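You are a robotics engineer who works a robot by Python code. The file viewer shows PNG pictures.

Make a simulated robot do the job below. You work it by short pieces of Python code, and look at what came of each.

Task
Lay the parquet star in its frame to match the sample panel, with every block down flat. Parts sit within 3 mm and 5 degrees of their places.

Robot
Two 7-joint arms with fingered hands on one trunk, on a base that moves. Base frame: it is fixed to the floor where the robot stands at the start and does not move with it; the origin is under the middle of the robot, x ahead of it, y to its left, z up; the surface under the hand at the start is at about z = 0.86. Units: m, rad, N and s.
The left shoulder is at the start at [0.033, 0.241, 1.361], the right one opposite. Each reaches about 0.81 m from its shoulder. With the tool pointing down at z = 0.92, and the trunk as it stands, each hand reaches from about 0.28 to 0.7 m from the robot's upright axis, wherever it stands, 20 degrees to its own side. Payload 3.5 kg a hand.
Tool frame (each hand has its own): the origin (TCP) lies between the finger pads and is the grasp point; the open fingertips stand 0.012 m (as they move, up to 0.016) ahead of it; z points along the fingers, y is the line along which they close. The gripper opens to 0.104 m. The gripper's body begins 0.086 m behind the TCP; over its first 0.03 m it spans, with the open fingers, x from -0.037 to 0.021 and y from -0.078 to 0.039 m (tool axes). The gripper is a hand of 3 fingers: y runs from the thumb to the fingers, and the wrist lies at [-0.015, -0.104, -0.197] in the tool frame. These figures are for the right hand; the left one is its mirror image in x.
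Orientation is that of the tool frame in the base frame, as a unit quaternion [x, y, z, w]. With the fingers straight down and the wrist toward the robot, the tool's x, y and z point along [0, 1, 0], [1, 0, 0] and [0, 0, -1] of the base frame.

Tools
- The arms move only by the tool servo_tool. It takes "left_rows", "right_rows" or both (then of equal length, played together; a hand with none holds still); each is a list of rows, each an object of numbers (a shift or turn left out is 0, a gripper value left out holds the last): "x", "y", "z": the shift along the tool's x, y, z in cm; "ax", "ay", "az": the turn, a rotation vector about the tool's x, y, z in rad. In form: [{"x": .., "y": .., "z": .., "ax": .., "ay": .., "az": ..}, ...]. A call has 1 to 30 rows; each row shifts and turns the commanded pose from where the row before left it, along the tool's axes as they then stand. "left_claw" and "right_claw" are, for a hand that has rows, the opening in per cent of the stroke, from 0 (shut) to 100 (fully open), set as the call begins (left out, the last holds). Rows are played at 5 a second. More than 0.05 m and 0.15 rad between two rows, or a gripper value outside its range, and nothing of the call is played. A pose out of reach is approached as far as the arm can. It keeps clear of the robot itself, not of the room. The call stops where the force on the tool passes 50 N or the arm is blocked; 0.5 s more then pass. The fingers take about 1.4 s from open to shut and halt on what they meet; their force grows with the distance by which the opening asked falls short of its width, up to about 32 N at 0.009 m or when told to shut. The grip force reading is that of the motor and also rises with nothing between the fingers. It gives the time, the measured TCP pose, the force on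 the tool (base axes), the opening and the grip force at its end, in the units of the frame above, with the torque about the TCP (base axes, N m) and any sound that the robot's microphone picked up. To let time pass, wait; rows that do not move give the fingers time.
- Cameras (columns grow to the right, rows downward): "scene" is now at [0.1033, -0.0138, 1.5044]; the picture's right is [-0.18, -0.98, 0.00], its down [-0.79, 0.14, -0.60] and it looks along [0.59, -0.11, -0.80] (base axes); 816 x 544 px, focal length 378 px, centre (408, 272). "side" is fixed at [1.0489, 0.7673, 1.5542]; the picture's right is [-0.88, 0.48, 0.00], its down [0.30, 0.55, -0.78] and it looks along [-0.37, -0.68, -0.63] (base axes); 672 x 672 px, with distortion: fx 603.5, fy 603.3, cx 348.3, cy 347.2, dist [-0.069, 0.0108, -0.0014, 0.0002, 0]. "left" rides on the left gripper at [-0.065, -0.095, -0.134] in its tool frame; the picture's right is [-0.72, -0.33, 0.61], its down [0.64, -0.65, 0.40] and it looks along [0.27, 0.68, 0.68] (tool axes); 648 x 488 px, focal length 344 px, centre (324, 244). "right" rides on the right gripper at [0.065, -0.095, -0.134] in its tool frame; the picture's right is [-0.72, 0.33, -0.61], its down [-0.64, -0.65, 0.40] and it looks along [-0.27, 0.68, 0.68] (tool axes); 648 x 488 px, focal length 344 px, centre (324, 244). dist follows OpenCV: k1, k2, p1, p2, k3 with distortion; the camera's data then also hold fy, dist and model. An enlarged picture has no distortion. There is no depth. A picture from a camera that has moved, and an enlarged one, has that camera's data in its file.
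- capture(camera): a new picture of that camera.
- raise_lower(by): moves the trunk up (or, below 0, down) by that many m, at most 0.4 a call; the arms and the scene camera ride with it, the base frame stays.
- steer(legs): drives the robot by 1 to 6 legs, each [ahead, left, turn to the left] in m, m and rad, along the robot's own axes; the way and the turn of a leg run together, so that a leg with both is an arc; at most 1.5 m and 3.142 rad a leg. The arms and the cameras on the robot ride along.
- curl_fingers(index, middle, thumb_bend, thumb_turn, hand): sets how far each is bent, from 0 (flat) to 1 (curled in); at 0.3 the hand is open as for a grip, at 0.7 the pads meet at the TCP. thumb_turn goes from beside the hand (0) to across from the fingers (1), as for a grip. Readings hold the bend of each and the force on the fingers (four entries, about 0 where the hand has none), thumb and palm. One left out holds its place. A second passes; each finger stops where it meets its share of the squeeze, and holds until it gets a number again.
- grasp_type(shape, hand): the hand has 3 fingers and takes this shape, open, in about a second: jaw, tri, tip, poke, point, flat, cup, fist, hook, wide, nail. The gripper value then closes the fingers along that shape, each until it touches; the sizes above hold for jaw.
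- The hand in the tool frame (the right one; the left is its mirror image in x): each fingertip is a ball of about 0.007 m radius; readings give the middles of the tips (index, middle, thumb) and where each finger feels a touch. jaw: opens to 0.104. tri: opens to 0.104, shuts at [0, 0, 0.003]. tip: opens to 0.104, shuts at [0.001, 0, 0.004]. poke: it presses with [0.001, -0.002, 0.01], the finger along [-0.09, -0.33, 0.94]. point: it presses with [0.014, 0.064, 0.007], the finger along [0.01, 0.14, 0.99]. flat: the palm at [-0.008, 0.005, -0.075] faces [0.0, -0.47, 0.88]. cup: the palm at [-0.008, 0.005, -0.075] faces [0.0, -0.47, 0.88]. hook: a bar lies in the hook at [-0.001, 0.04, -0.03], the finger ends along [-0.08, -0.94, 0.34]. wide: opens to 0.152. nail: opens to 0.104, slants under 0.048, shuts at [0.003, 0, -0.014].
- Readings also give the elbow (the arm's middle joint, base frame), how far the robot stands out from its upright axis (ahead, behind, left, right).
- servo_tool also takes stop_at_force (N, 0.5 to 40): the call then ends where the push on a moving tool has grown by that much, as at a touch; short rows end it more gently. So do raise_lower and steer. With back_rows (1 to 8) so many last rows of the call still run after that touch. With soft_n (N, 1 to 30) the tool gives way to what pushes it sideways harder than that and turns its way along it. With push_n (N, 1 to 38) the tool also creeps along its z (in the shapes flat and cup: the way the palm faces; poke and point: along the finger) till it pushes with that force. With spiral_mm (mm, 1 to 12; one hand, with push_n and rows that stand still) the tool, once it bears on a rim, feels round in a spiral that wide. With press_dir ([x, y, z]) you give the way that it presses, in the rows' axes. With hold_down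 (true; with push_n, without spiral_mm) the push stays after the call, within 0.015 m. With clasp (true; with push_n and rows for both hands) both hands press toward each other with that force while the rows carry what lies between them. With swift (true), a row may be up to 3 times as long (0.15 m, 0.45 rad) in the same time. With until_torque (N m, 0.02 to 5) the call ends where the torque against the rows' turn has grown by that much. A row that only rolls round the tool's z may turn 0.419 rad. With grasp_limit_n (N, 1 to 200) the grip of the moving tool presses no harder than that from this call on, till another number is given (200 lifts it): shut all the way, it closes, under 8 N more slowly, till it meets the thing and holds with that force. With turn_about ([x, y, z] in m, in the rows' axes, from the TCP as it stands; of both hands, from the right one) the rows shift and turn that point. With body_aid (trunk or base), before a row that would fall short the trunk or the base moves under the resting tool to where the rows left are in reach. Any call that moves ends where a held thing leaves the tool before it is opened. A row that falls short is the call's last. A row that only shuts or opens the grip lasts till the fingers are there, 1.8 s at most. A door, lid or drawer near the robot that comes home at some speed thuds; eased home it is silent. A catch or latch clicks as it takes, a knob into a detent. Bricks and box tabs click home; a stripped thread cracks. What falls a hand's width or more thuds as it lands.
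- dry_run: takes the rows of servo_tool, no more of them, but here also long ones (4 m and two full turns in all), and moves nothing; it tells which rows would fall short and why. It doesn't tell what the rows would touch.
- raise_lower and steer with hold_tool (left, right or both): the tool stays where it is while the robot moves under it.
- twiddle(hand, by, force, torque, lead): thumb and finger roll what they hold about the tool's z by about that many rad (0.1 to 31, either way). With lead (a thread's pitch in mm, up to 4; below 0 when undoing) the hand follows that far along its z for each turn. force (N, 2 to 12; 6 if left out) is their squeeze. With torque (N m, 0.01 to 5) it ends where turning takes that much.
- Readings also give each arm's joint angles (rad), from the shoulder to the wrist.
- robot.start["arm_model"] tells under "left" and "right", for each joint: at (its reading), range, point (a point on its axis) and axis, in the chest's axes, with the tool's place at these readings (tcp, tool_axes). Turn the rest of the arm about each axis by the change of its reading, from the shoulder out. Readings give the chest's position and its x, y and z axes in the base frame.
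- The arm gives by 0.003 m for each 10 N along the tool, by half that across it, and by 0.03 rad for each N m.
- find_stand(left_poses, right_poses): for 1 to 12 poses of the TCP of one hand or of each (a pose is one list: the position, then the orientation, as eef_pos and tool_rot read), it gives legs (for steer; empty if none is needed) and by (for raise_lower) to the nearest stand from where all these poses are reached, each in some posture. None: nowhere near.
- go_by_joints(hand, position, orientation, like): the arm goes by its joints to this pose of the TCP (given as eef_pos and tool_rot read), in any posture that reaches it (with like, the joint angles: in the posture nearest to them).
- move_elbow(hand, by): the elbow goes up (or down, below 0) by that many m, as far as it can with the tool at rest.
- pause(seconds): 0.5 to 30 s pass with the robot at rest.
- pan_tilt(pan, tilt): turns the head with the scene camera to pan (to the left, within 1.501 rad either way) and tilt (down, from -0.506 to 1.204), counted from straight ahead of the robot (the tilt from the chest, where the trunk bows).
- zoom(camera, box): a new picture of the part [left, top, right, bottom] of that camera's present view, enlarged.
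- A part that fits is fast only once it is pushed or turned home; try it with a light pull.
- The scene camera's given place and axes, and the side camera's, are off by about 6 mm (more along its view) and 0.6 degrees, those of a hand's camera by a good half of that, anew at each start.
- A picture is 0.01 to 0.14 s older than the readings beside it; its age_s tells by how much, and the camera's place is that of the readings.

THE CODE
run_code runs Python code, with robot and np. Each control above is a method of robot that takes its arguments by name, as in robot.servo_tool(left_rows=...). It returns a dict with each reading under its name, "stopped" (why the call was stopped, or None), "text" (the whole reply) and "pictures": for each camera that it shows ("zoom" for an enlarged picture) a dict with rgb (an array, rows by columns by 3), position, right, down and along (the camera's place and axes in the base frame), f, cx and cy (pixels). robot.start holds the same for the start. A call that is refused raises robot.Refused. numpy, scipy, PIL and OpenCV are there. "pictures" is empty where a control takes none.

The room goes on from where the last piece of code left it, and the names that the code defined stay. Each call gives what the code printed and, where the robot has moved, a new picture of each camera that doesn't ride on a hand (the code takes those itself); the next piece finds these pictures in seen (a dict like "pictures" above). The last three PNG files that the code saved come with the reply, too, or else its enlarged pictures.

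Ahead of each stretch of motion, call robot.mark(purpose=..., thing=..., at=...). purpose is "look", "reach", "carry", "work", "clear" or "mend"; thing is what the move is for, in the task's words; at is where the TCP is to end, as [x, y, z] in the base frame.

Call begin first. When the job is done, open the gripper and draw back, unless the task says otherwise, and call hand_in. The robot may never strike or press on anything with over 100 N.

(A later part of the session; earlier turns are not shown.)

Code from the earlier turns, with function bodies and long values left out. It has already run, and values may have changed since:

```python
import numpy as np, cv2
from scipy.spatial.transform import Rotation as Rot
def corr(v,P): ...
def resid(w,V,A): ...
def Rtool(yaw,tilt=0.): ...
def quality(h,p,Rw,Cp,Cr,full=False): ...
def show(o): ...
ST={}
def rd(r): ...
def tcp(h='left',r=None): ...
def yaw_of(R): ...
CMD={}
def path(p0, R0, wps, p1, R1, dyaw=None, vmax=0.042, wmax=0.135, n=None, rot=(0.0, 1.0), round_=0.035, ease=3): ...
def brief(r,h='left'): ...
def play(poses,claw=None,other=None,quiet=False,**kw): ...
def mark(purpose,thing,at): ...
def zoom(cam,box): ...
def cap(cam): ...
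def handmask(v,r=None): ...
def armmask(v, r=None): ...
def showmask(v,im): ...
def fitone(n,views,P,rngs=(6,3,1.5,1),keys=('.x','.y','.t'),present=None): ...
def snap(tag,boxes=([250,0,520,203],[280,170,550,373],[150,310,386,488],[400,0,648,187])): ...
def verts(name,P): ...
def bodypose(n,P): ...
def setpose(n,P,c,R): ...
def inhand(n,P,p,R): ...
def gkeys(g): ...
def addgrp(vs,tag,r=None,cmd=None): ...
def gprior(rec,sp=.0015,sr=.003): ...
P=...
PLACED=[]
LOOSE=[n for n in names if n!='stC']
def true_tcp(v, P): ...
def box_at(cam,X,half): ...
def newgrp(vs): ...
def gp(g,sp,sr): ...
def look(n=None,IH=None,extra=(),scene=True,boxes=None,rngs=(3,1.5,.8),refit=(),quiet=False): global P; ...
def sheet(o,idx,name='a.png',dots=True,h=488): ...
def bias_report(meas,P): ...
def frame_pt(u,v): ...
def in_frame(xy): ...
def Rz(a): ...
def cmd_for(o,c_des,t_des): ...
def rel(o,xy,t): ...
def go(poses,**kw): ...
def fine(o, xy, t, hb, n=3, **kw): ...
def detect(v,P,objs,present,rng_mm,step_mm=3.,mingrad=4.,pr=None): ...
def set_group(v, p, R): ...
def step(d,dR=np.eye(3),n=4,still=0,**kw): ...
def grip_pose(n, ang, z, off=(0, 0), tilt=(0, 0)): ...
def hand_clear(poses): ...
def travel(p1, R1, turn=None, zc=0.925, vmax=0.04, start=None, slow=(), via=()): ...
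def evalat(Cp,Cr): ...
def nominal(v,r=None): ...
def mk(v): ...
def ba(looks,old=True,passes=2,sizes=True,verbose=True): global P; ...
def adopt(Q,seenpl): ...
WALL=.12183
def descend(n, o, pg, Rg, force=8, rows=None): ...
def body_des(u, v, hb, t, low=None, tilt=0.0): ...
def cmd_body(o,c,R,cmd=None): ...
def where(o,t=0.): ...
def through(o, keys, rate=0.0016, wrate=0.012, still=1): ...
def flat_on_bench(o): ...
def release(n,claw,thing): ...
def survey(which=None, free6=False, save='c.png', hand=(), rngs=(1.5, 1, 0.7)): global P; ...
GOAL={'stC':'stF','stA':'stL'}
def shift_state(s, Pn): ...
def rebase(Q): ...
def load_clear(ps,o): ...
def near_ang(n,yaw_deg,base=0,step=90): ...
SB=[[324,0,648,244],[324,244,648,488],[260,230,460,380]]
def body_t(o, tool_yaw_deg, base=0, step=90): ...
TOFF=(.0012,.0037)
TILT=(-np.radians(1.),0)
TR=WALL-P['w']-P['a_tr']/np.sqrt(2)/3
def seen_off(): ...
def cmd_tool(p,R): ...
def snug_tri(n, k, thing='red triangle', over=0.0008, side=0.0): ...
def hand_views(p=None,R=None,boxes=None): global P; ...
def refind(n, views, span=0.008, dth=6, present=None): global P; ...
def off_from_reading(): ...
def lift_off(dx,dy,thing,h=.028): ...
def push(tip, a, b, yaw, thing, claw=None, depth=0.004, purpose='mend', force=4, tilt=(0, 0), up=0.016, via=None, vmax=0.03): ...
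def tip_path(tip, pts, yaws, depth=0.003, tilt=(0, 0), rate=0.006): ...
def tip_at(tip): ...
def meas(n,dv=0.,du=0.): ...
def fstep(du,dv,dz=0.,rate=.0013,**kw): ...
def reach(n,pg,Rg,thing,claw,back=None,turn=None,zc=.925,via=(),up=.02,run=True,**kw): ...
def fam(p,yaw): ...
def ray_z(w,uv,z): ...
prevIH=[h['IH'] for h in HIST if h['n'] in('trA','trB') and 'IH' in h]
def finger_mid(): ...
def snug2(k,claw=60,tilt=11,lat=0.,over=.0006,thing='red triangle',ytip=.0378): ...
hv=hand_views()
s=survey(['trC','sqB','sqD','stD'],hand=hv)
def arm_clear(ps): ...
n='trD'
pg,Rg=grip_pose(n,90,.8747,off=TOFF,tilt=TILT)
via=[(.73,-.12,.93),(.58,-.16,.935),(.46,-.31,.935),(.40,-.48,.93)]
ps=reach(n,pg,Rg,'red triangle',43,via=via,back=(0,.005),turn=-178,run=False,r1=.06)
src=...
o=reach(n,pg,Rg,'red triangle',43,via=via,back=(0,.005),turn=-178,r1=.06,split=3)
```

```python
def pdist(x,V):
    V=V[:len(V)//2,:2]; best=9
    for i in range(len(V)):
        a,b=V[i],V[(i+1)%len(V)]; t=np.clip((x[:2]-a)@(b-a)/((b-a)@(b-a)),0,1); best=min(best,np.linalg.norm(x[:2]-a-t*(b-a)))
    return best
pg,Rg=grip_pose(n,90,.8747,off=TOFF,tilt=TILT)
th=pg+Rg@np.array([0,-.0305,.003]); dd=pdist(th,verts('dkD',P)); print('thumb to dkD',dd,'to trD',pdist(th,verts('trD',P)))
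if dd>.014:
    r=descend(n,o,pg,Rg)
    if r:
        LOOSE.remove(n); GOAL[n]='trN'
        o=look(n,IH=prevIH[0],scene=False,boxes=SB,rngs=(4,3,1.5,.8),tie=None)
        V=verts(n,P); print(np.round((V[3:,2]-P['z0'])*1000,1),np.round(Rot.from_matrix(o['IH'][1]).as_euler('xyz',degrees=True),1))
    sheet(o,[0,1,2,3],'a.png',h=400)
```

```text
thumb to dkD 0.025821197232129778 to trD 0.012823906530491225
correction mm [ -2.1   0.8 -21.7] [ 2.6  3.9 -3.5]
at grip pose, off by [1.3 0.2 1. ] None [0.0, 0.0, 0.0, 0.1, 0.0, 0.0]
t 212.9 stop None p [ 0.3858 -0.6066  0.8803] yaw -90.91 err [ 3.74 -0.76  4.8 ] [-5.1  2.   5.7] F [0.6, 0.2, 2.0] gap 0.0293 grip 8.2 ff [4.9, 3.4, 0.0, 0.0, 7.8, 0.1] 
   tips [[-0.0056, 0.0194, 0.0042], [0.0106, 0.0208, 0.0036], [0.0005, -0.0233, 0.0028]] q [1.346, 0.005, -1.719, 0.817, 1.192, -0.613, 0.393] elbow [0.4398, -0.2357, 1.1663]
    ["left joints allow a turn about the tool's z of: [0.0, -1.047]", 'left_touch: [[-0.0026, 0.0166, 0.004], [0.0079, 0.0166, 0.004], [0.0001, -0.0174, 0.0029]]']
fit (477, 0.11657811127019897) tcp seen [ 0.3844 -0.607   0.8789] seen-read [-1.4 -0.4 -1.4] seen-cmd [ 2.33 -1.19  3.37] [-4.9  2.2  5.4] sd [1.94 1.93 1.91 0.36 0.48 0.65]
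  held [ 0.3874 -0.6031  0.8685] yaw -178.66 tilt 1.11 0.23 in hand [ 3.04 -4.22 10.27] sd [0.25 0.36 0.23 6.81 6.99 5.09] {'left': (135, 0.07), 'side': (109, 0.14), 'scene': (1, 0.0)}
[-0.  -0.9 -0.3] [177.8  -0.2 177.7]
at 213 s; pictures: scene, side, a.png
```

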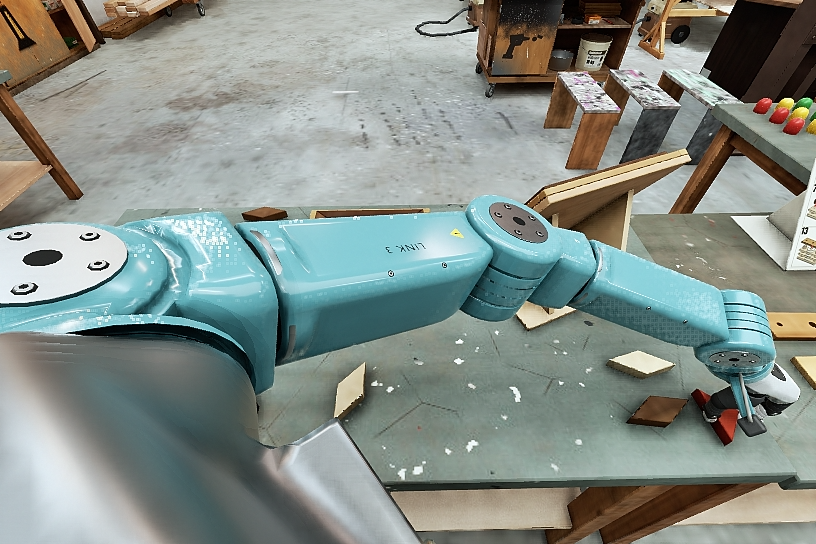

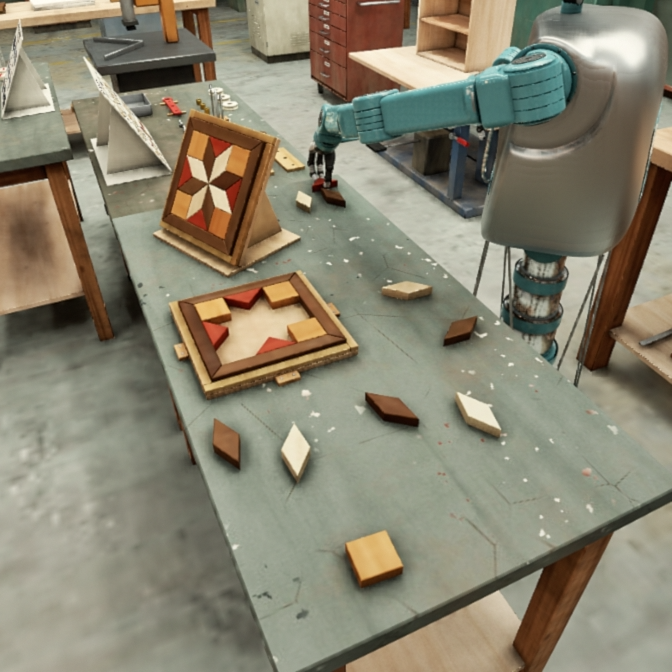

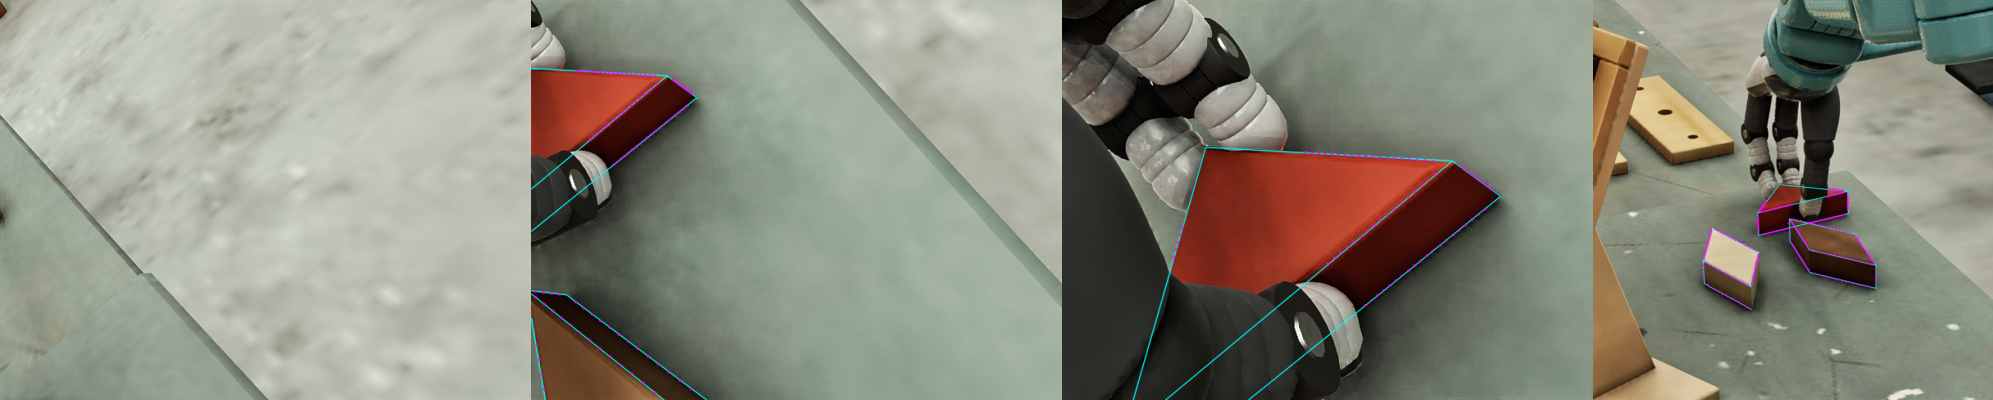

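```python
mark('reach','red triangle',pg)
r=step([0,0,-.0008],n=2,claw=35,quiet=True); print(tcp()[0],r['left_finger_gap'],r['left_finger forces'])
dz=np.clip(.8778-tcp()[0][2],-.0012,0)
if dz<-.0005: r=step([0,0,dz],n=1,quiet=True); print(tcp()[0])
r=play([CMD['left']],claw=0,grasp_limit_n=8)
if r['left_grasp_force']<6.4: r=play([CMD['left']]*2)
o=look(n,IH=prevIH[0],scene=False,boxes=SB,rngs=(4,3,1.5,.8),tie=None)
V=verts(n,P); print(np.round((V[3:,2]-P['z0'])*1000,1),np.round(Rot.from_matrix(o['IH'][1]).as_euler('xyz',degrees=True),1))
sheet(o,[0,1,2,3],'a.png',h=400)
```

```text
[ 0.3841 -0.6058  0.8779] 0.036 [0.0, 0.2, 0.0, 0.0, 0.1, 0.1]
t 215.3 stop None p [ 0.3842 -0.6058  0.878 ] yaw -90.80 err [2.14 0.04 3.3 ] [-5.1 -0.   7.7] F [0.2, 0.0, 0.2] gap 0.0314 grip 5.5 ff [3.4, 2.9, 0.0, 0.0, 5.8, 0.0] 
   tips [[-0.0065, 0.0211, 0.0032], [0.0104, 0.0224, 0.0043], [-0.0001, -0.0225, 0.003]] q [1.346, 0.009, -1.721, 0.824, 1.185, -0.613, 0.401] elbow [0.4439, -0.2393, 1.1652]
    ["left joints allow a turn about the tool's z of: [0.0, -1.047]", 'left_touch: [[-0.0036, 0.0181, 0.0037], [0.0066, 0.0173, 0.003], [-0.0004, -0.0156, 0.0029]]']
t 215.8 stop None p [ 0.3842 -0.6059  0.878 ] yaw -90.91 err [ 2.14 -0.06  3.3 ] [-7.1  2.   5.7] F [-1.0, 0.5, 0.1] gap 0.0294 grip 5.6 ff [2.9, 2.7, 0.1, 0.1, 4.5, 0.0] 
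   tips [[-0.0065, 0.0211, 0.0032], [0.0104, 0.0224, 0.0043], [-0.0001, -0.0225, 0.003]] q [1.346, 0.009, -1.721, 0.824, 1.185, -0.613, 0.401] elbow [0.4439, -0.2393, 1.1652]
    ["left joints allow a turn about the tool's z of: [0.0, -1.047]", 'left_touch: [[-0.0026, 0.0171, 0.0029], [0.0077, 0.0184, 0.0045], [0.0005, -0.0162, 0.0026]]']
fit (469, 0.11469756277999336) tcp seen [ 0.3845 -0.6059  0.8777] seen-read [ 0.3 -0.  -0.3] seen-cmd [ 2.41 -0.08  2.97] [-6.9  2.   5.5] sd [1.94 1.94 1.92 0.36 0.48 0.65]
  held [ 0.387  -0.6028  0.8687] yaw -178.14 tilt 1.12 0.47 in hand [ 2.57 -3.35  8.89] sd [0.25 0.38 0.23 6.88 7.04 5.09] {'left': (133, 0.07), 'side': (105, 0.14), 'scene': (1, 0.0)}
[ 0.3 -0.7 -0.2] [177.6   0.  177.2]
at 216 s; pictures: scene, side, a.png
```

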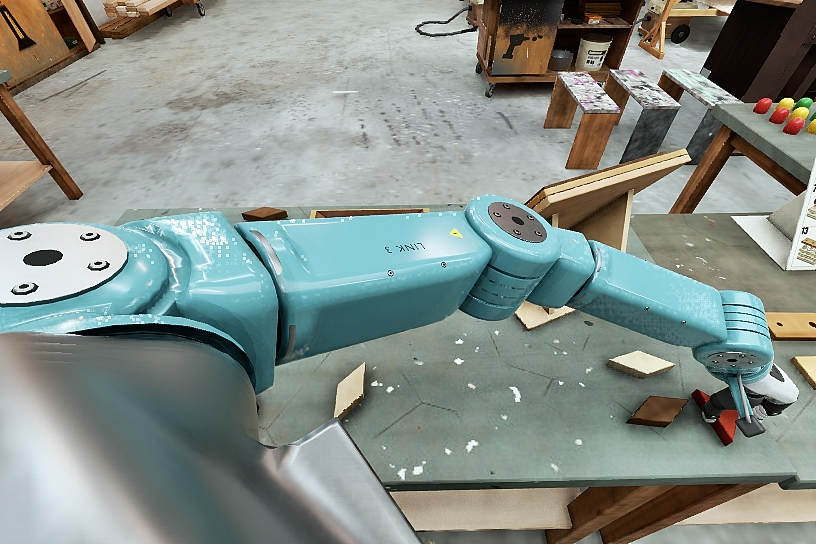

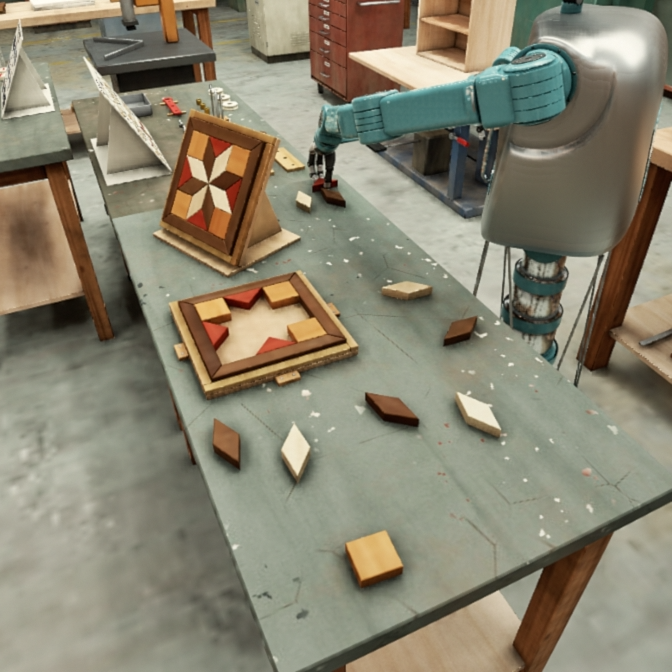

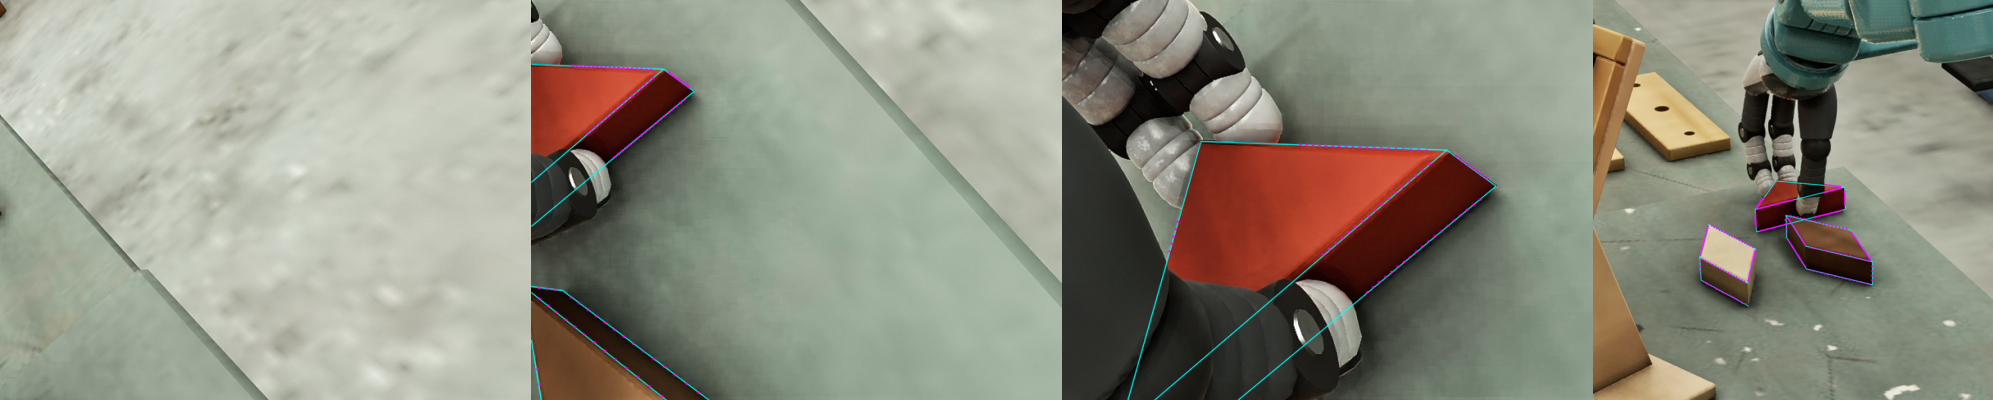

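```python
tb=-np.pi/2
c,R=body_des(-TR+.004,-.0003,.0215,tb)
p1,R1=cmd_body(o,c,R); p1=p1+(o['p']-o['cmd'][0])-np.array([.0012,.0005,.0028])
via=[(.41,-.47,.925),(.48,-.30,.93),(.60,-.15,.928)]
ps=travel(p1,R1,zc=.922,via=via,r0=.05,r1=.03); cl=[round(float(hand_clear([x])),3) for x in ps]; print(len(ps),cl,arm_clear(ps))
if min(cl)>.03:
    mark('carry','red triangle',p1+[-.004,0,-.007])
    r=go(ps)
    o=look(n,IH=o['IH'],boxes=SB,rngs=(3,1.5,.8),tie=.001); where(o,tb)
    sheet(o,[1,2,3,4],'a.png',h=400)
```

```text
21 [0.161, 0.165, 0.151, 0.137, 0.125, 0.112, 0.097, 0.078, 0.062, 0.044, 0.06, 0.082, 0.105, 0.128, 0.148, 0.159, 0.164, 0.167, 0.168, 0.168, 0.168] [(80, 1.4), (78, 1.8), (77, 3.1), (64, 3.7), (80, 4.2), (80, 3.4), (101, 2.7), (87, 2.1), (61, 1.5), (65, 1.1), (80, 0.8), (95, 0.7), (115, 0.6), (135, 0.6), (155, 0.7), (163, 1.1), (167, 1.5), (170, 1.9), (170, 2.0), (171, 2.0), (171, 2.0)]
t 220.4 stop None p [ 0.6956 -0.0918  0.9098] yaw -6.17 err [0.36 0.43 1.2 ] [-0.  -2.2  1.1] F [0.9, 0.0, -0.1] gap 0.0299 grip 8.0 ff [4.3, 3.8, 0.0, 0.1, 6.2, 0.0] 
   tips [[-0.0059, 0.0211, 0.0041], [0.0104, 0.0224, 0.0043], [-0.0001, -0.0225, 0.003]] q [1.211, 1.597, -1.726, 2.112, 0.469, -1.115, 1.831] elbow [0.5593, 0.171, 1.2474]
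    ["left joints allow a turn about the tool's z of: [0.873, -1.745]", 'left_touch: [[-0.0031, 0.0168, 0.0027], [0.0075, 0.018, 0.0031], [-0.0002, -0.0162, 0.0028]]']
fit (2594, 0.13715256138609255) tcp seen [ 0.6956 -0.0922  0.9103] seen-read [ 0.  -0.4  0.5] seen-cmd [0.38 0.04 1.7 ] [-1.1  0.9 -0.5] sd [0.7  1.15 0.96 0.25 0.18 0.16]
  held [ 0.6929 -0.0898  0.9015] yaw -93.84 tilt 0.14 -1.53 in hand [ 2.04 -3.21  8.75] sd [0.09 0.11 0.1  2.96 3.79 5.99] {'left': (132, 0.04), 'side': (113, 0.11), 'scene': (108, 0.1)}
  in frame u,v mm [-80.28  -1.32] yaw -0.73 bottom corners [(-93.5, -40.1, 20.1), (-54.1, -1.6, 21.3), (-92.5, 37.8, 20.4)]
at 220 s; pictures: scene, side
```

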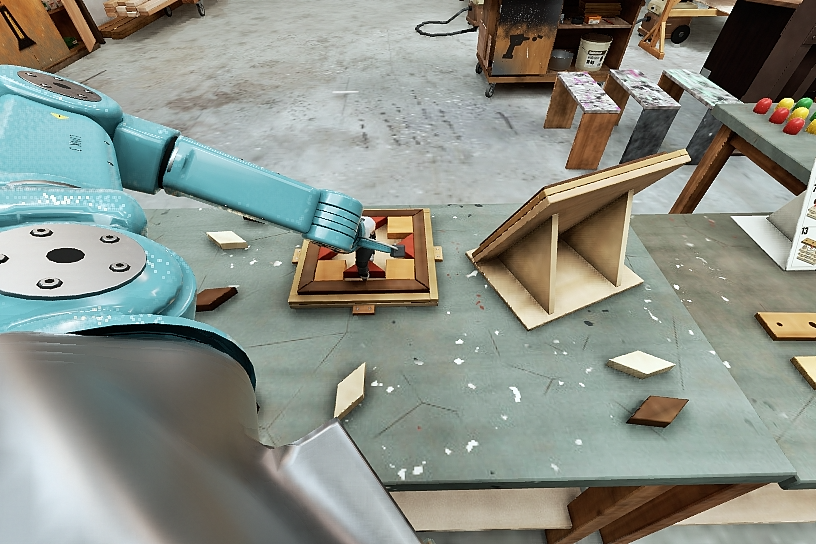

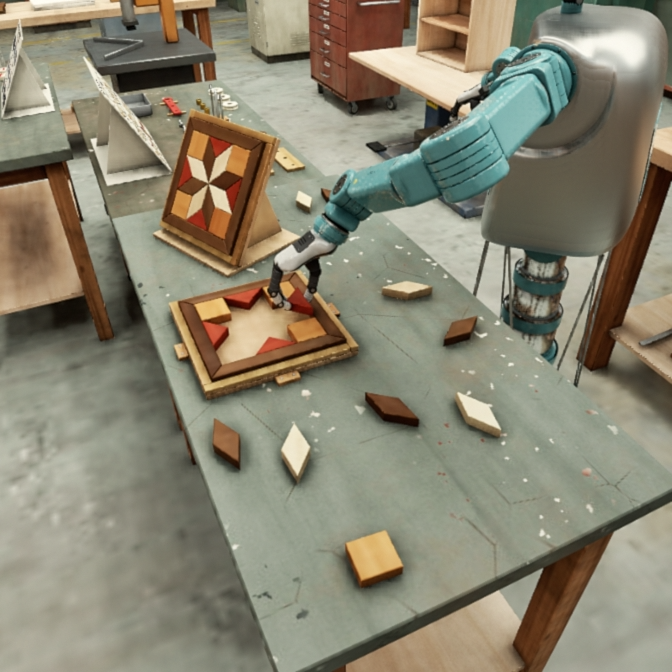

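```python
keys=[body_des(-.081,-.0004,.0195,tb,(-1,0),.01),body_des(-.0812,-.0003,.015,tb,(-1,0),.01)]
ps=through(o,keys,rate=.0011); print(len(ps))
r=go(ps,stop_at_force=3)
o=look(n,prev=o,boxes=SB,tie=.0005); where(o,tb)
sheet(o,[1,2,3,4],'a.png',h=400)
print({k:v for k,v in r.items() if 'left' in k and ('bend' in k or 'finger' in k or 'thumb' in k)})
```

```text
8
t 222.2 stop None p [ 0.6954 -0.0893  0.9055] yaw -5.35 err [0.85 1.81 2.5 ] [-4.7 -4.5  2.5] F [-0.3, 0.0, -0.8] gap 0.0298 grip 8.6 ff [4.3, 4.1, 0.0, 0.1, 6.6, 0.0] 
   tips [[-0.006, 0.0213, 0.0031], [0.0104, 0.0224, 0.0043], [-0.0001, -0.0225, 0.003]] q [1.203, 1.593, -1.73, 2.1, 0.476, -1.1, 1.847] elbow [0.5593, 0.171, 1.2474]
    ["left joints allow a turn about the tool's z of: [0.698, -1.745]", 'left_touch: [[-0.0025, 0.0168, 0.0025], [0.0065, 0.0183, 0.0027], [0.0001, -0.0161, 0.0033]]']
fit (2605, 0.1410635612606559) tcp seen [ 0.695  -0.0902  0.9049] seen-read [-0.4 -0.9 -0.6] seen-cmd [0.45 0.88 1.86] [-5.8 -1.5  1.3] sd [0.68 1.15 0.93 0.25 0.17 0.15]
  held [ 0.6921 -0.0876  0.8963] yaw -94.04 tilt -0.27 -0.59 in hand [ 2.39 -3.27  8.53] sd [0.08 0.11 0.1  2.82 3.78 5.86] {'left': (134, 0.04), 'side': (111, 0.08), 'scene': (96, 0.08)}
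  in frame u,v mm [-81.2    0.86] yaw -0.92 bottom corners [(-94.7, -37.9, 15.4), (-55.2, 0.4, 15.6), (-93.5, 40.0, 15.1)]
{'left_finger_gap': 0.0298, 'left_bend': [0.6, 0.59, 0.59, 1.0], 'left_finger forces': [4.3, 4.1, 0.0, 0.1, 6.6, 0.0], 'left_fingertips': [[-0.006, 0.0213, 0.0031], [0.0104, 0.0224, 0.0043], [-0.0001, -0.0225, 0.003]]}
at 222 s; pictures: scene, side
```

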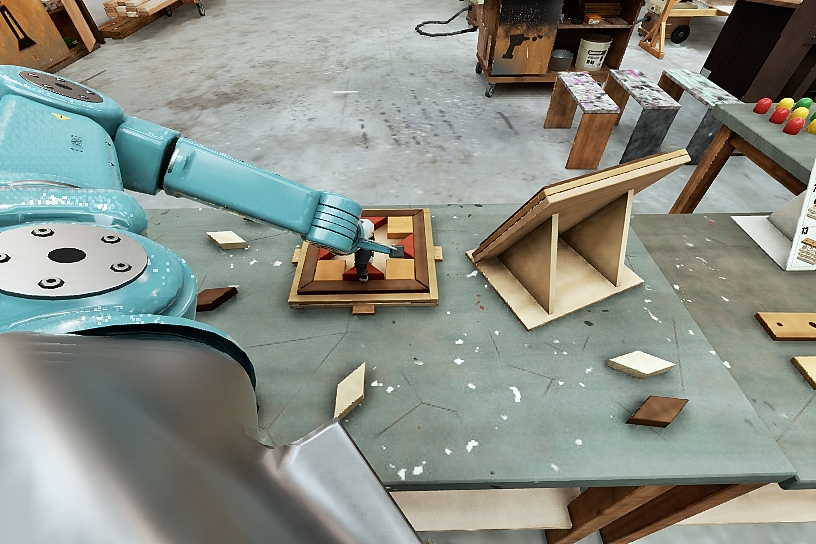

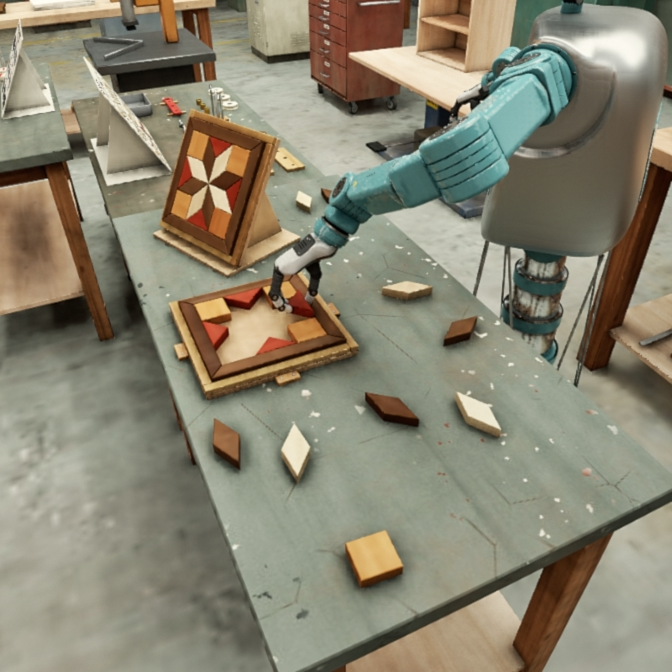

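```python
r=fstep(-.0022,-.0009,-.0006,rate=.0009,still=1,stop_at_force=3)
o=look(n,prev=o,boxes=SB,tie=.0005); where(o,tb)
sheet(o,[1,2,3,4],'a.png',h=400)
```

```text
t 223.6 stop stopped in row 4 (left hand): the force on the tool changed by as much as was asked; the commanded pose now lies on the row's line, as far along as the tool got p [ 0.6951 -0.0912  0.9043] yaw -5.35 err [2.8  0.69 1.9 ] [-4.7 -4.5  2.5] F [-0.4, 0.4, -1.0] gap 0.0299 grip 8.3 ff [4.3, 4.1, 0.0, 0.1, 7.3, 0.0] 
   tips [[-0.0065, 0.0208, 0.004], [0.0104, 0.0224, 0.0043], [-0.0001, -0.0225, 0.003]] q [1.201, 1.59, -1.73, 2.101, 0.475, -1.105, 1.85] elbow [0.5579, 0.1722, 1.2455]
    ["left joints allow a turn about the tool's z of: [0.873, -1.745]", "stopped in row 4 (left hand): the force on the tool changed by as much as was asked; the commanded pose now lies on the row's line, as far along as the tool got", 'left_touch: [[-0.0028, 0.0178, 0.0036], [0.0074, 0.0186, 0.0027], [0.0008, -0.0172, 0.003]]']
fit (2537, 0.15716600720969975) tcp seen [ 0.6936 -0.0914  0.9043] seen-read [-1.5 -0.2 -0. ] seen-cmd [1.31 0.49 1.88] [-5.3 -1.   1.7] sd [0.67 1.17 0.92 0.25 0.16 0.15]
  held [ 0.6908 -0.0889  0.8957] yaw -93.83 tilt -0.15 -0.16 in hand [ 2.27 -3.19  8.52] sd [0.1  0.12 0.11 3.07 3.98 6.65] {'left': (94, 0.03), 'side': (114, 0.08), 'scene': (80, 0.13)}
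  in frame u,v mm [-82.46  -0.51] yaw -0.71 bottom corners [(-95.9, -39.3, 14.8), (-56.5, -0.9, 14.9), (-94.9, 38.6, 14.7)]
at 224 s; pictures: scene, side
```

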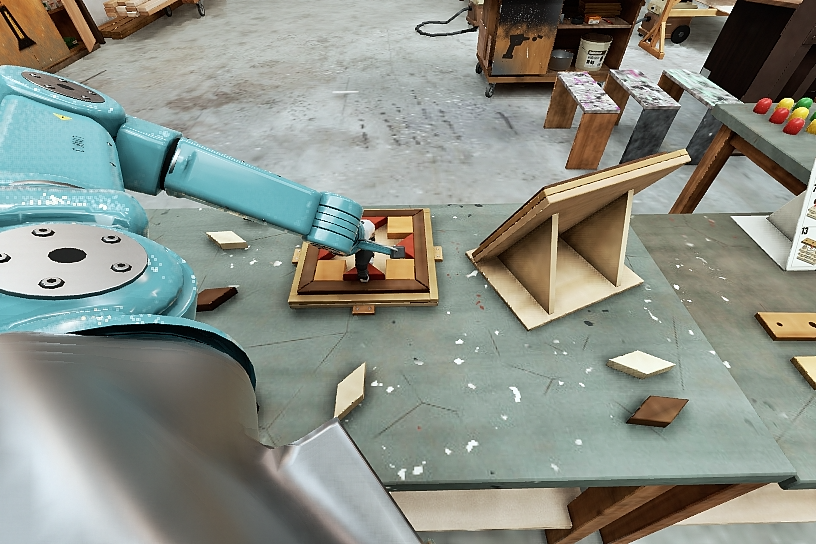

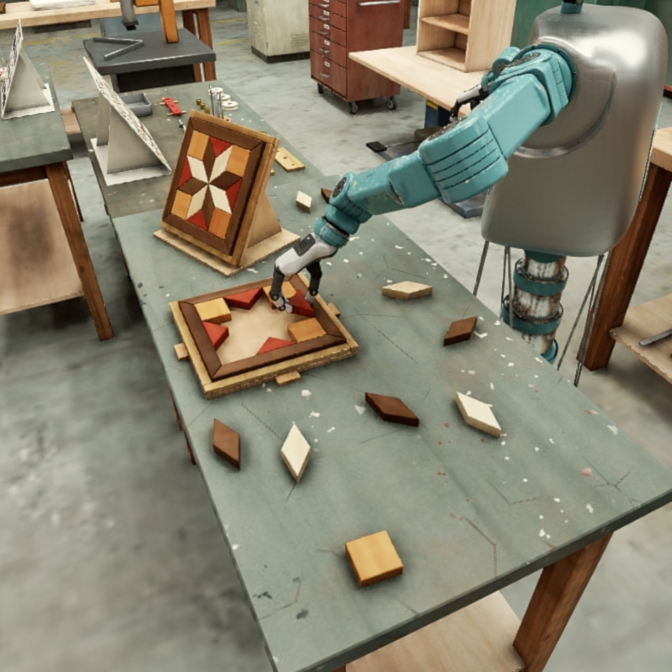

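```python
mark('clear','red triangle',CMD['left'][0])
r=rd(robot.curl_fingers(thumb_bend=.54,hand='left')); brief(r); print(r['left_bend'])
P[n+'.in']=1; P[n+'.dz']=P[n+'.a']=P[n+'.b']=0.; PLACED.append(n)
ST['moved']=n; hv=hand_views()
refind(n,hv+[mk(zoom('side',box_at('side',bodypose(n,P)[0],57)))],span=.005)
s=survey(['trD','sqC','sqD','stB'],hand=hv)
sheet(s,[4,5],'a.png')
```

```text
t 224.9 stop None p [ 0.6952 -0.0912  0.9045] yaw -5.35 err [2.9  0.69 2.1 ] [-4.7 -4.5  2.5] F [-0.3, 1.3, 0.7] gap 0.0304 grip 0.9 ff [0.1, 0.8, 0.1, 0.0, 0.8, 0.0] 
   tips [[-0.0065, 0.0208, 0.004], [0.0104, 0.0224, 0.0043], [-0.0004, -0.0247, 0.0041]] q [1.201, 1.59, -1.728, 2.101, 0.476, -1.105, 1.85] elbow [0.5579, 0.1722, 1.2455]
    ['left_touch: [-, [0.0058, 0.0185, 0.0046], [-0.0034, -0.0251, 0.0104]]']
[0.6, 0.58, 0.57, 1.0]
refound trD 62 [-79.19   1.64] -91.15
survey (5142, 0.13906526277224815)
   trD trN off [3.14 1.36] yaw -1.25 sd [0.19 0.21]
   sqC sqNL off [-0.62  0.26] yaw -0.26 sd [0.1  0.11]
   sqD sqNR off [-0.35 -0.97] yaw 0.25 sd [0.07 0.09]
   stB stN off [-0.33  0.58] yaw 0.13 sd [0.05 0.14]
at 225 s; pictures: scene, side, c.png, a.png
```

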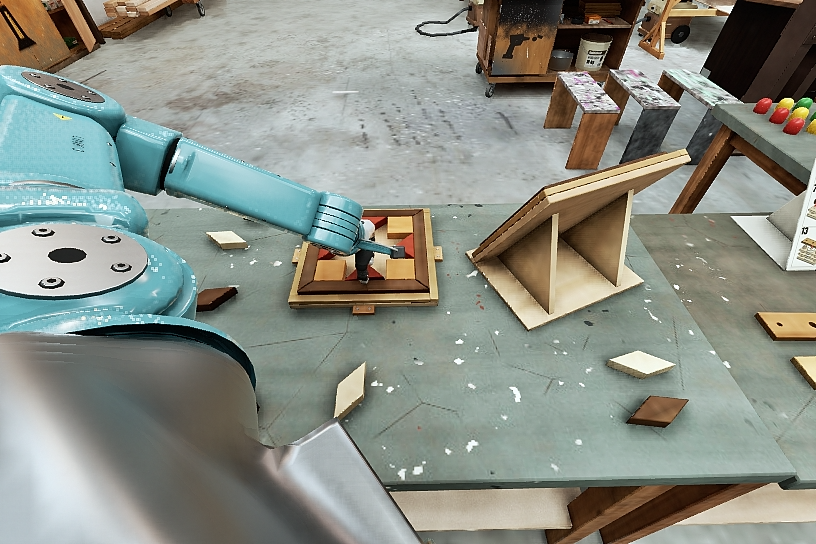

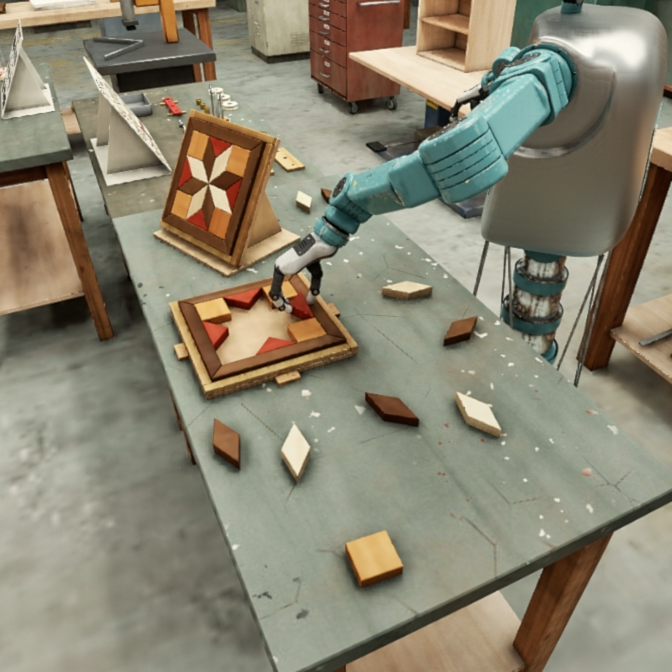

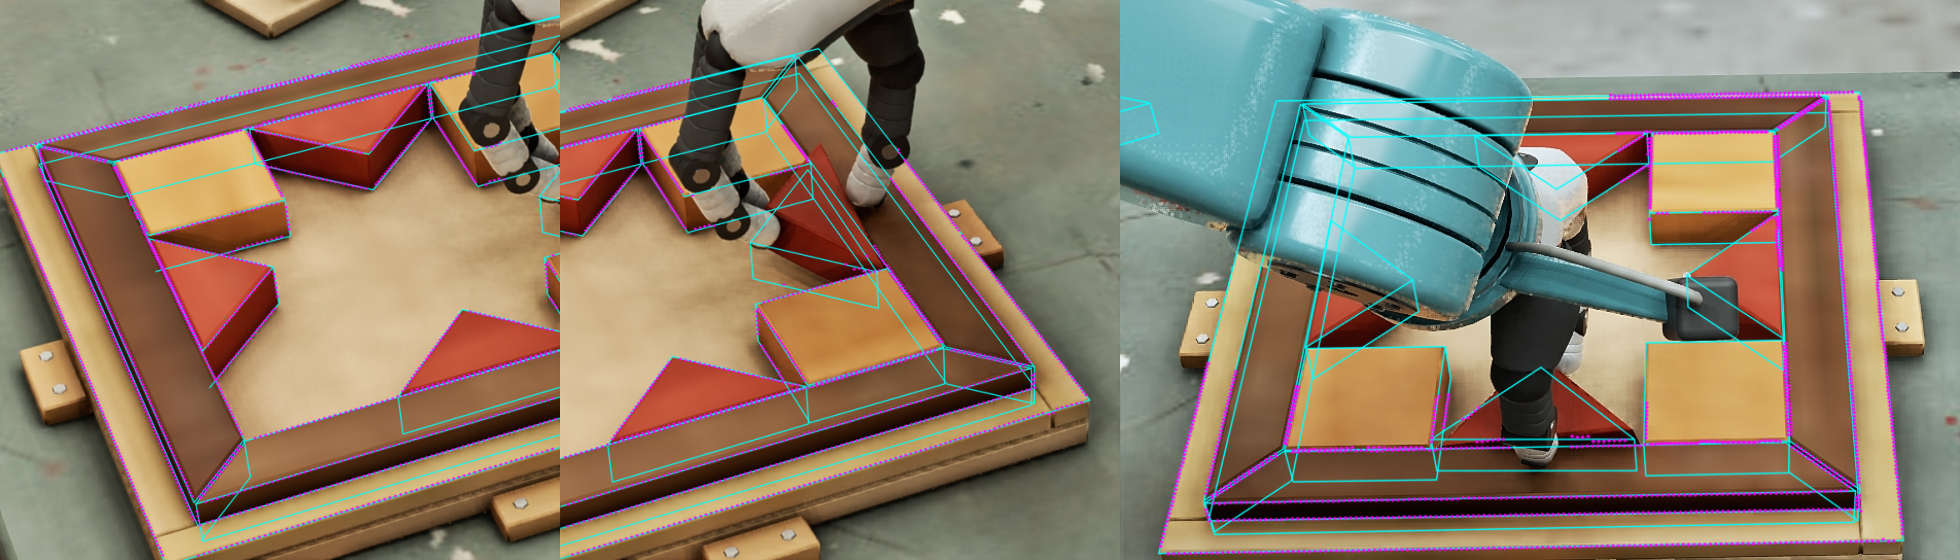

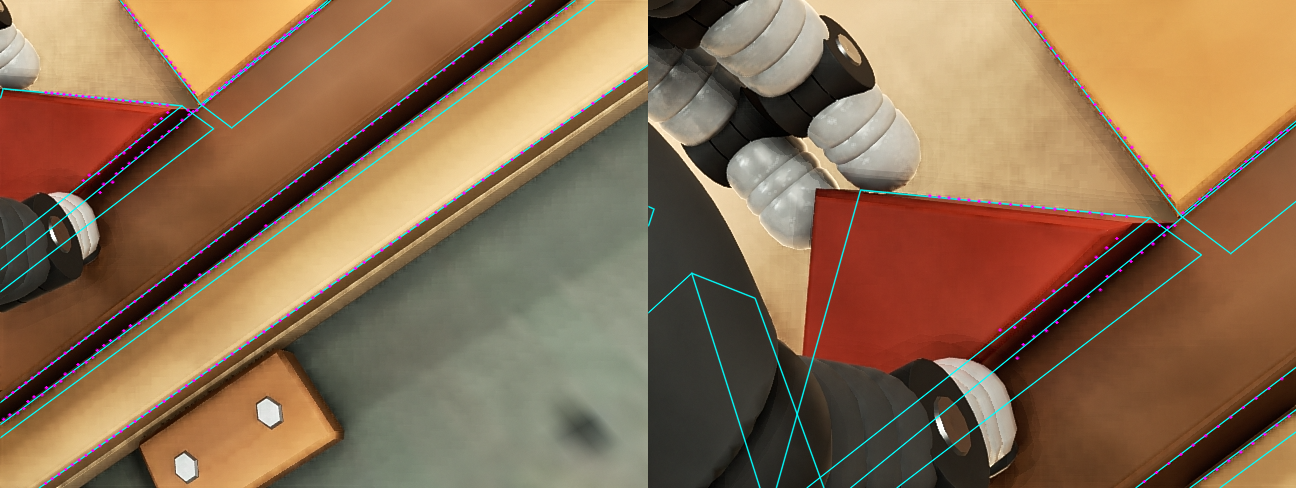

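```python
PLACED.remove(n)
best=None
for roll,pit,dz in((-.2,0,.009),(-.2,.2,.009),(-.2,-.2,.009),(-.1,-.2,.008)):
    c,R=body_des(-.082,-.0005,dz,tb); R=Rot.from_rotvec([roll,pit,0]).as_matrix()@R
    setpose(n,P,c,R); pp,RR=true_tcp(hv[0],P)
    oo=look(n,IH=inhand(n,P,pp,RR),boxes=SB,rngs=(4,3,2,1.2,.8),tie=None); where(oo,tb)
    sc=sum((np.abs(resid(corr(v,P),verts(n,P),A))<1.2).sum() for v,nn,A in oo['m'] if nn==n); print(sc)
    if best is None or sc>best[0]: best=(sc,oo)
o=best[1]; setpose(n,P,o['c'],o['Rb'])
V=verts(n,P); print(np.round([np.r_[in_frame(x),x[2]-P['z0']-P['hf']]*1000 for x in V],1))
sheet(o,[2,3,4],'a.png',h=560)
```

```text
fit (2538, 0.13889346884529985) tcp seen [ 0.6937 -0.0913  0.9043] seen-read [-1.5 -0.1 -0.2] seen-cmd [1.36 0.62 1.95] [-6.9 -0.5  1.3] sd [0.71 1.19 0.97 0.26 0.18 0.16]
  held [ 0.6907 -0.0894  0.8899] yaw -95.23 tilt -10.29 -12.59 in hand [ 1.72 -3.39 14.39] sd [0.1  0.14 0.13 3.35 4.75 7.21] {'left': (102, 0.17), 'side': (107, 0.14), 'scene': (78, 0.27)}
  in frame u,v mm [-82.53  -0.98] yaw -2.11 bottom corners [(-95.3, -40.6, 12.4), (-55.3, -2.9, 15.4), (-91.0, 36.2, 0.2)]
228
fit (2493, 0.12912273708182248) tcp seen [ 0.6937 -0.0913  0.9043] seen-read [-1.5 -0.1 -0.2] seen-cmd [1.4  0.57 1.89] [-6.8 -0.8  1.4] sd [0.72 1.19 0.99 0.26 0.18 0.16]
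  held [ 0.6904 -0.089   0.8895] yaw -95.12 tilt -11.10 -6.31 in hand [ 2.08 -3.8  14.69] sd [0.1  0.14 0.14 3.35 4.8  8.09] {'left': (101, 0.07), 'side': (82, 0.13), 'scene': (76, 0.19)}
  in frame u,v mm [-82.88  -0.65] yaw -2.01 bottom corners [(-96.5, -40.3, 14.3), (-56.1, -2.9, 12.1), (-92.9, 36.2, 0.1)]
205
fit (2537, 0.13960664831427164) tcp seen [ 0.6937 -0.0913  0.9043] seen-read [-1.5 -0.1 -0.2] seen-cmd [1.36 0.62 1.94] [-7.1 -0.5  1.3] sd [0.71 1.19 0.97 0.26 0.18 0.16]
  held [ 0.6907 -0.0894  0.8899] yaw -95.22 tilt -10.29 -12.61 in hand [ 1.72 -3.39 14.39] sd [0.1  0.14 0.13 3.36 4.76 7.22] {'left': (102, 0.16), 'side': (106, 0.14), 'scene': (78, 0.27)}
  in frame u,v mm [-82.54  -0.98] yaw -2.10 bottom corners [(-95.3, -40.6, 12.4), (-55.3, -2.9, 15.4), (-91.0, 36.2, 0.2)]
228
fit (2544, 0.1389654097942068) tcp seen [ 0.6937 -0.0913  0.9043] seen-read [-1.5 -0.1 -0.2] seen-cmd [1.36 0.63 1.95] [-7.1 -0.5  1.3] sd [0.71 1.19 0.97 0.26 0.18 0.16]
  held [ 0.6907 -0.0894  0.8899] yaw -95.22 tilt -10.31 -12.58 in hand [ 1.71 -3.39 14.39] sd [0.1  0.14 0.13 3.35 4.75 7.21] {'left': (102, 0.17), 'side': (107, 0.12), 'scene': (78, 0.27)}
  in frame u,v mm [-82.54  -0.98] yaw -2.11 bottom corners [(-95.3, -40.6, 12.4), (-55.3, -2.9, 15.4), (-91.0, 36.2, 0.2)]
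225
[[-99.3 -37.7  29.7]
 [-59.3   0.1  32.6]
 [-95.1  39.1  17.5]
 [-95.3 -40.6  12.4]
 [-55.3  -2.9  15.4]
 [-91.   36.2   0.2]]
at 225 s; pictures: none, as the robot has not moved
```

```python
release(n,45,'red triangle')
P[n+'.x'],P[n+'.y']=frame_pt(-.081,-.0005); P[n+'.t']=P['fr.t']+tb
ST['moved']=n; hv=hand_views()
refind(n,hv+[mk(zoom('side',box_at('side',bodypose(n,P)[0],57)))],span=.005)
s=survey(['trD','sqC','sqD','stB'],hand=hv)
sheet(s,[4,5],'a.png')
```

```text
released: gap 0.0453 ff [0.0, 0.1, 0.0, 0.1, 0.0, 0.1] []
refound trD 176 [-79.77  -0.98] -91.92
survey (5325, 0.14344502745457705)
   trD trN off [ 2.52 -1.08] yaw -1.72 sd [0.09 0.12]
   sqC sqNL off [-0.58  0.24] yaw -0.29 sd [0.1  0.11]
   sqD sqNR off [-0.32 -0.91] yaw 0.11 sd [0.07 0.08]
   stB stN off [-0.33  0.58] yaw 0.12 sd [0.04 0.14]
at 226 s; pictures: scene, side, c.png, a.png
```

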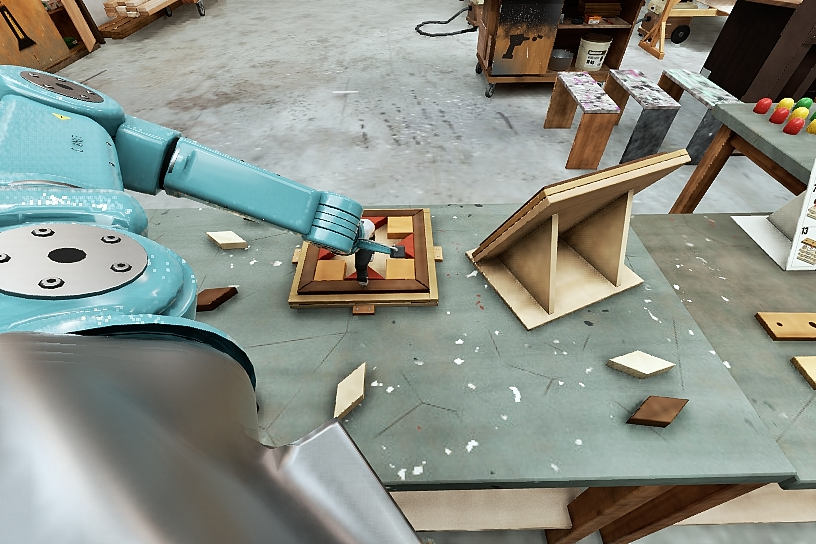

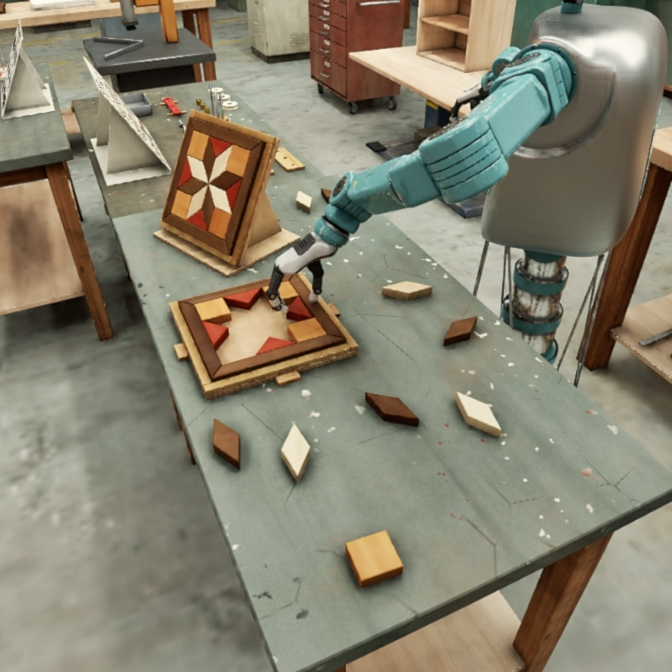

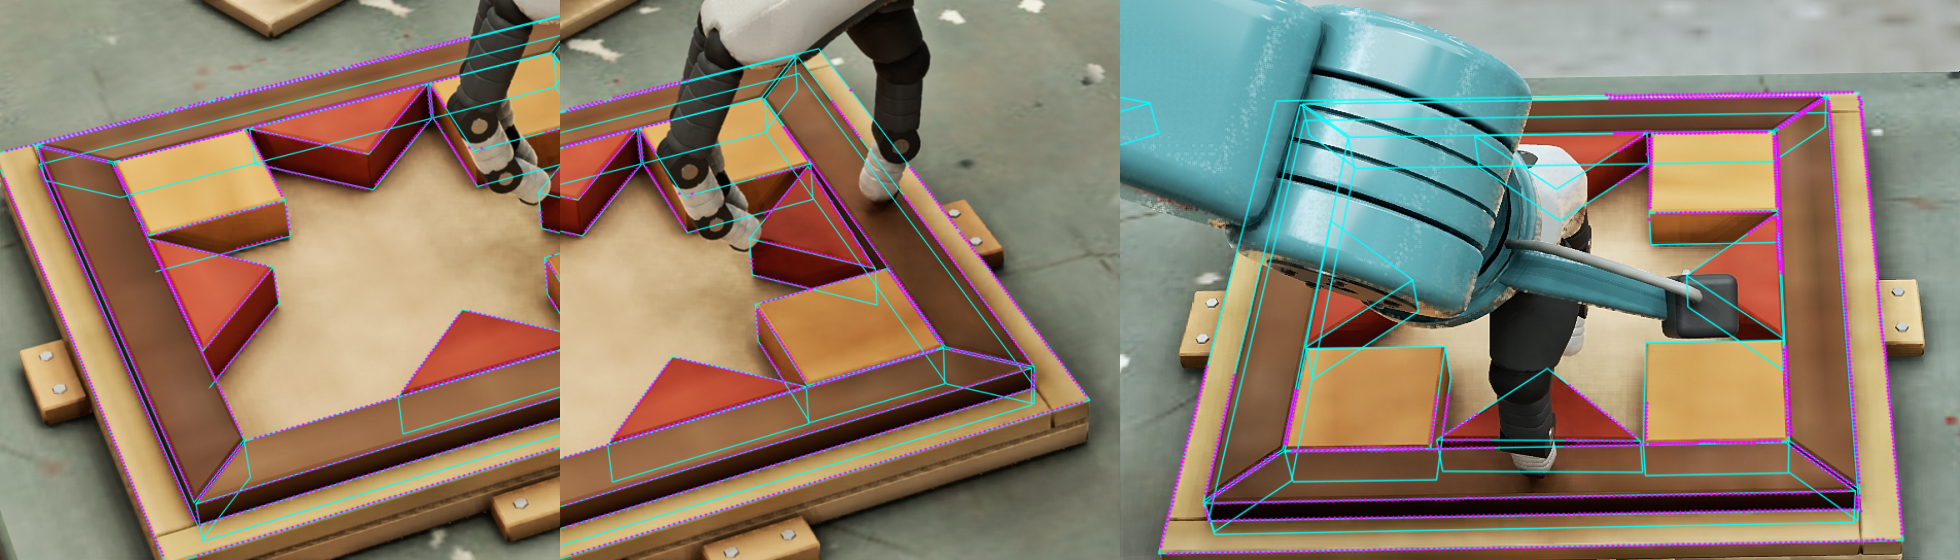

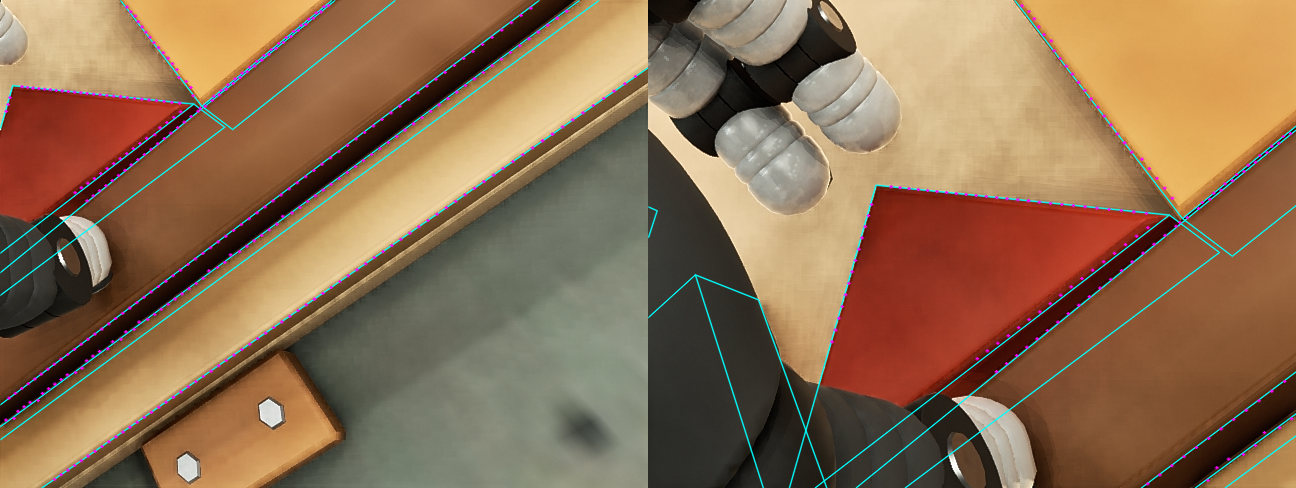

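```python
r=snug2(2,lat=.0002,over=.0008)
P[n+'.x'],P[n+'.y']=frame_pt(-.0828,-.0004); P[n+'.t']=P['fr.t']+tb
hv=hand_views()
refind(n,hv+[mk(zoom('side',box_at('side',bodypose(n,P)[0],57)))],span=.004)
s=survey(['trD','sqC','sqD','stB'],hand=hv)
sheet(s,[4,5],'a.png')
```

```text
fingers at [-46.7  -0.1  -4. ] [[-0.0055, 0.0378, 0.0043], [0.0106, 0.0382, 0.0044], [0.0012, -0.0383, 0.0024]] [0.0, 0.1, 0.1, 0.1, 0.0, 0.0]
t 229.8 stop None p [ 0.6783 -0.0904  0.8962] yaw -3.09 err [1.3  0.88 0.06] [-6.5 -6.2  1.5] F [0.9, -1.0, -0.3] gap 0.0598 grip 0.0 ff [0.6, 0.4, 0.0, 0.0, 0.1, 0.0] 
   tips [[-0.0058, 0.0393, 0.0043], [0.0113, 0.0394, 0.0036], [0.0012, -0.0383, 0.0024]] q [1.22, 1.578, -1.676, 2.016, 0.798, -1.07, 1.667] elbow [0.5636, 0.1667, 1.2476]
    ["left joints allow a turn about the tool's z of: [0.698, -2.094]", 'left_touch: [[-0.0024, 0.0342, 0.0047], [0.0064, 0.0349, 0.0055], -]']
refound trD 138 [-8.268e+01 -3.000e-02] -89.94
survey (5177, 0.13598370382710365)
   trD trN off [-0.37 -0.12] yaw 0.16 sd [0.09 0.15]
   sqC sqNL off [-0.65  0.27] yaw -0.23 sd [0.09 0.09]
   sqD sqNR off [-0.37 -0.94] yaw 0.16 sd [0.07 0.08]
   stB stN off [-0.36  0.61] yaw 0.12 sd [0.04 0.14]
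at 230 s; pictures: scene, side, c.png, a.png
```

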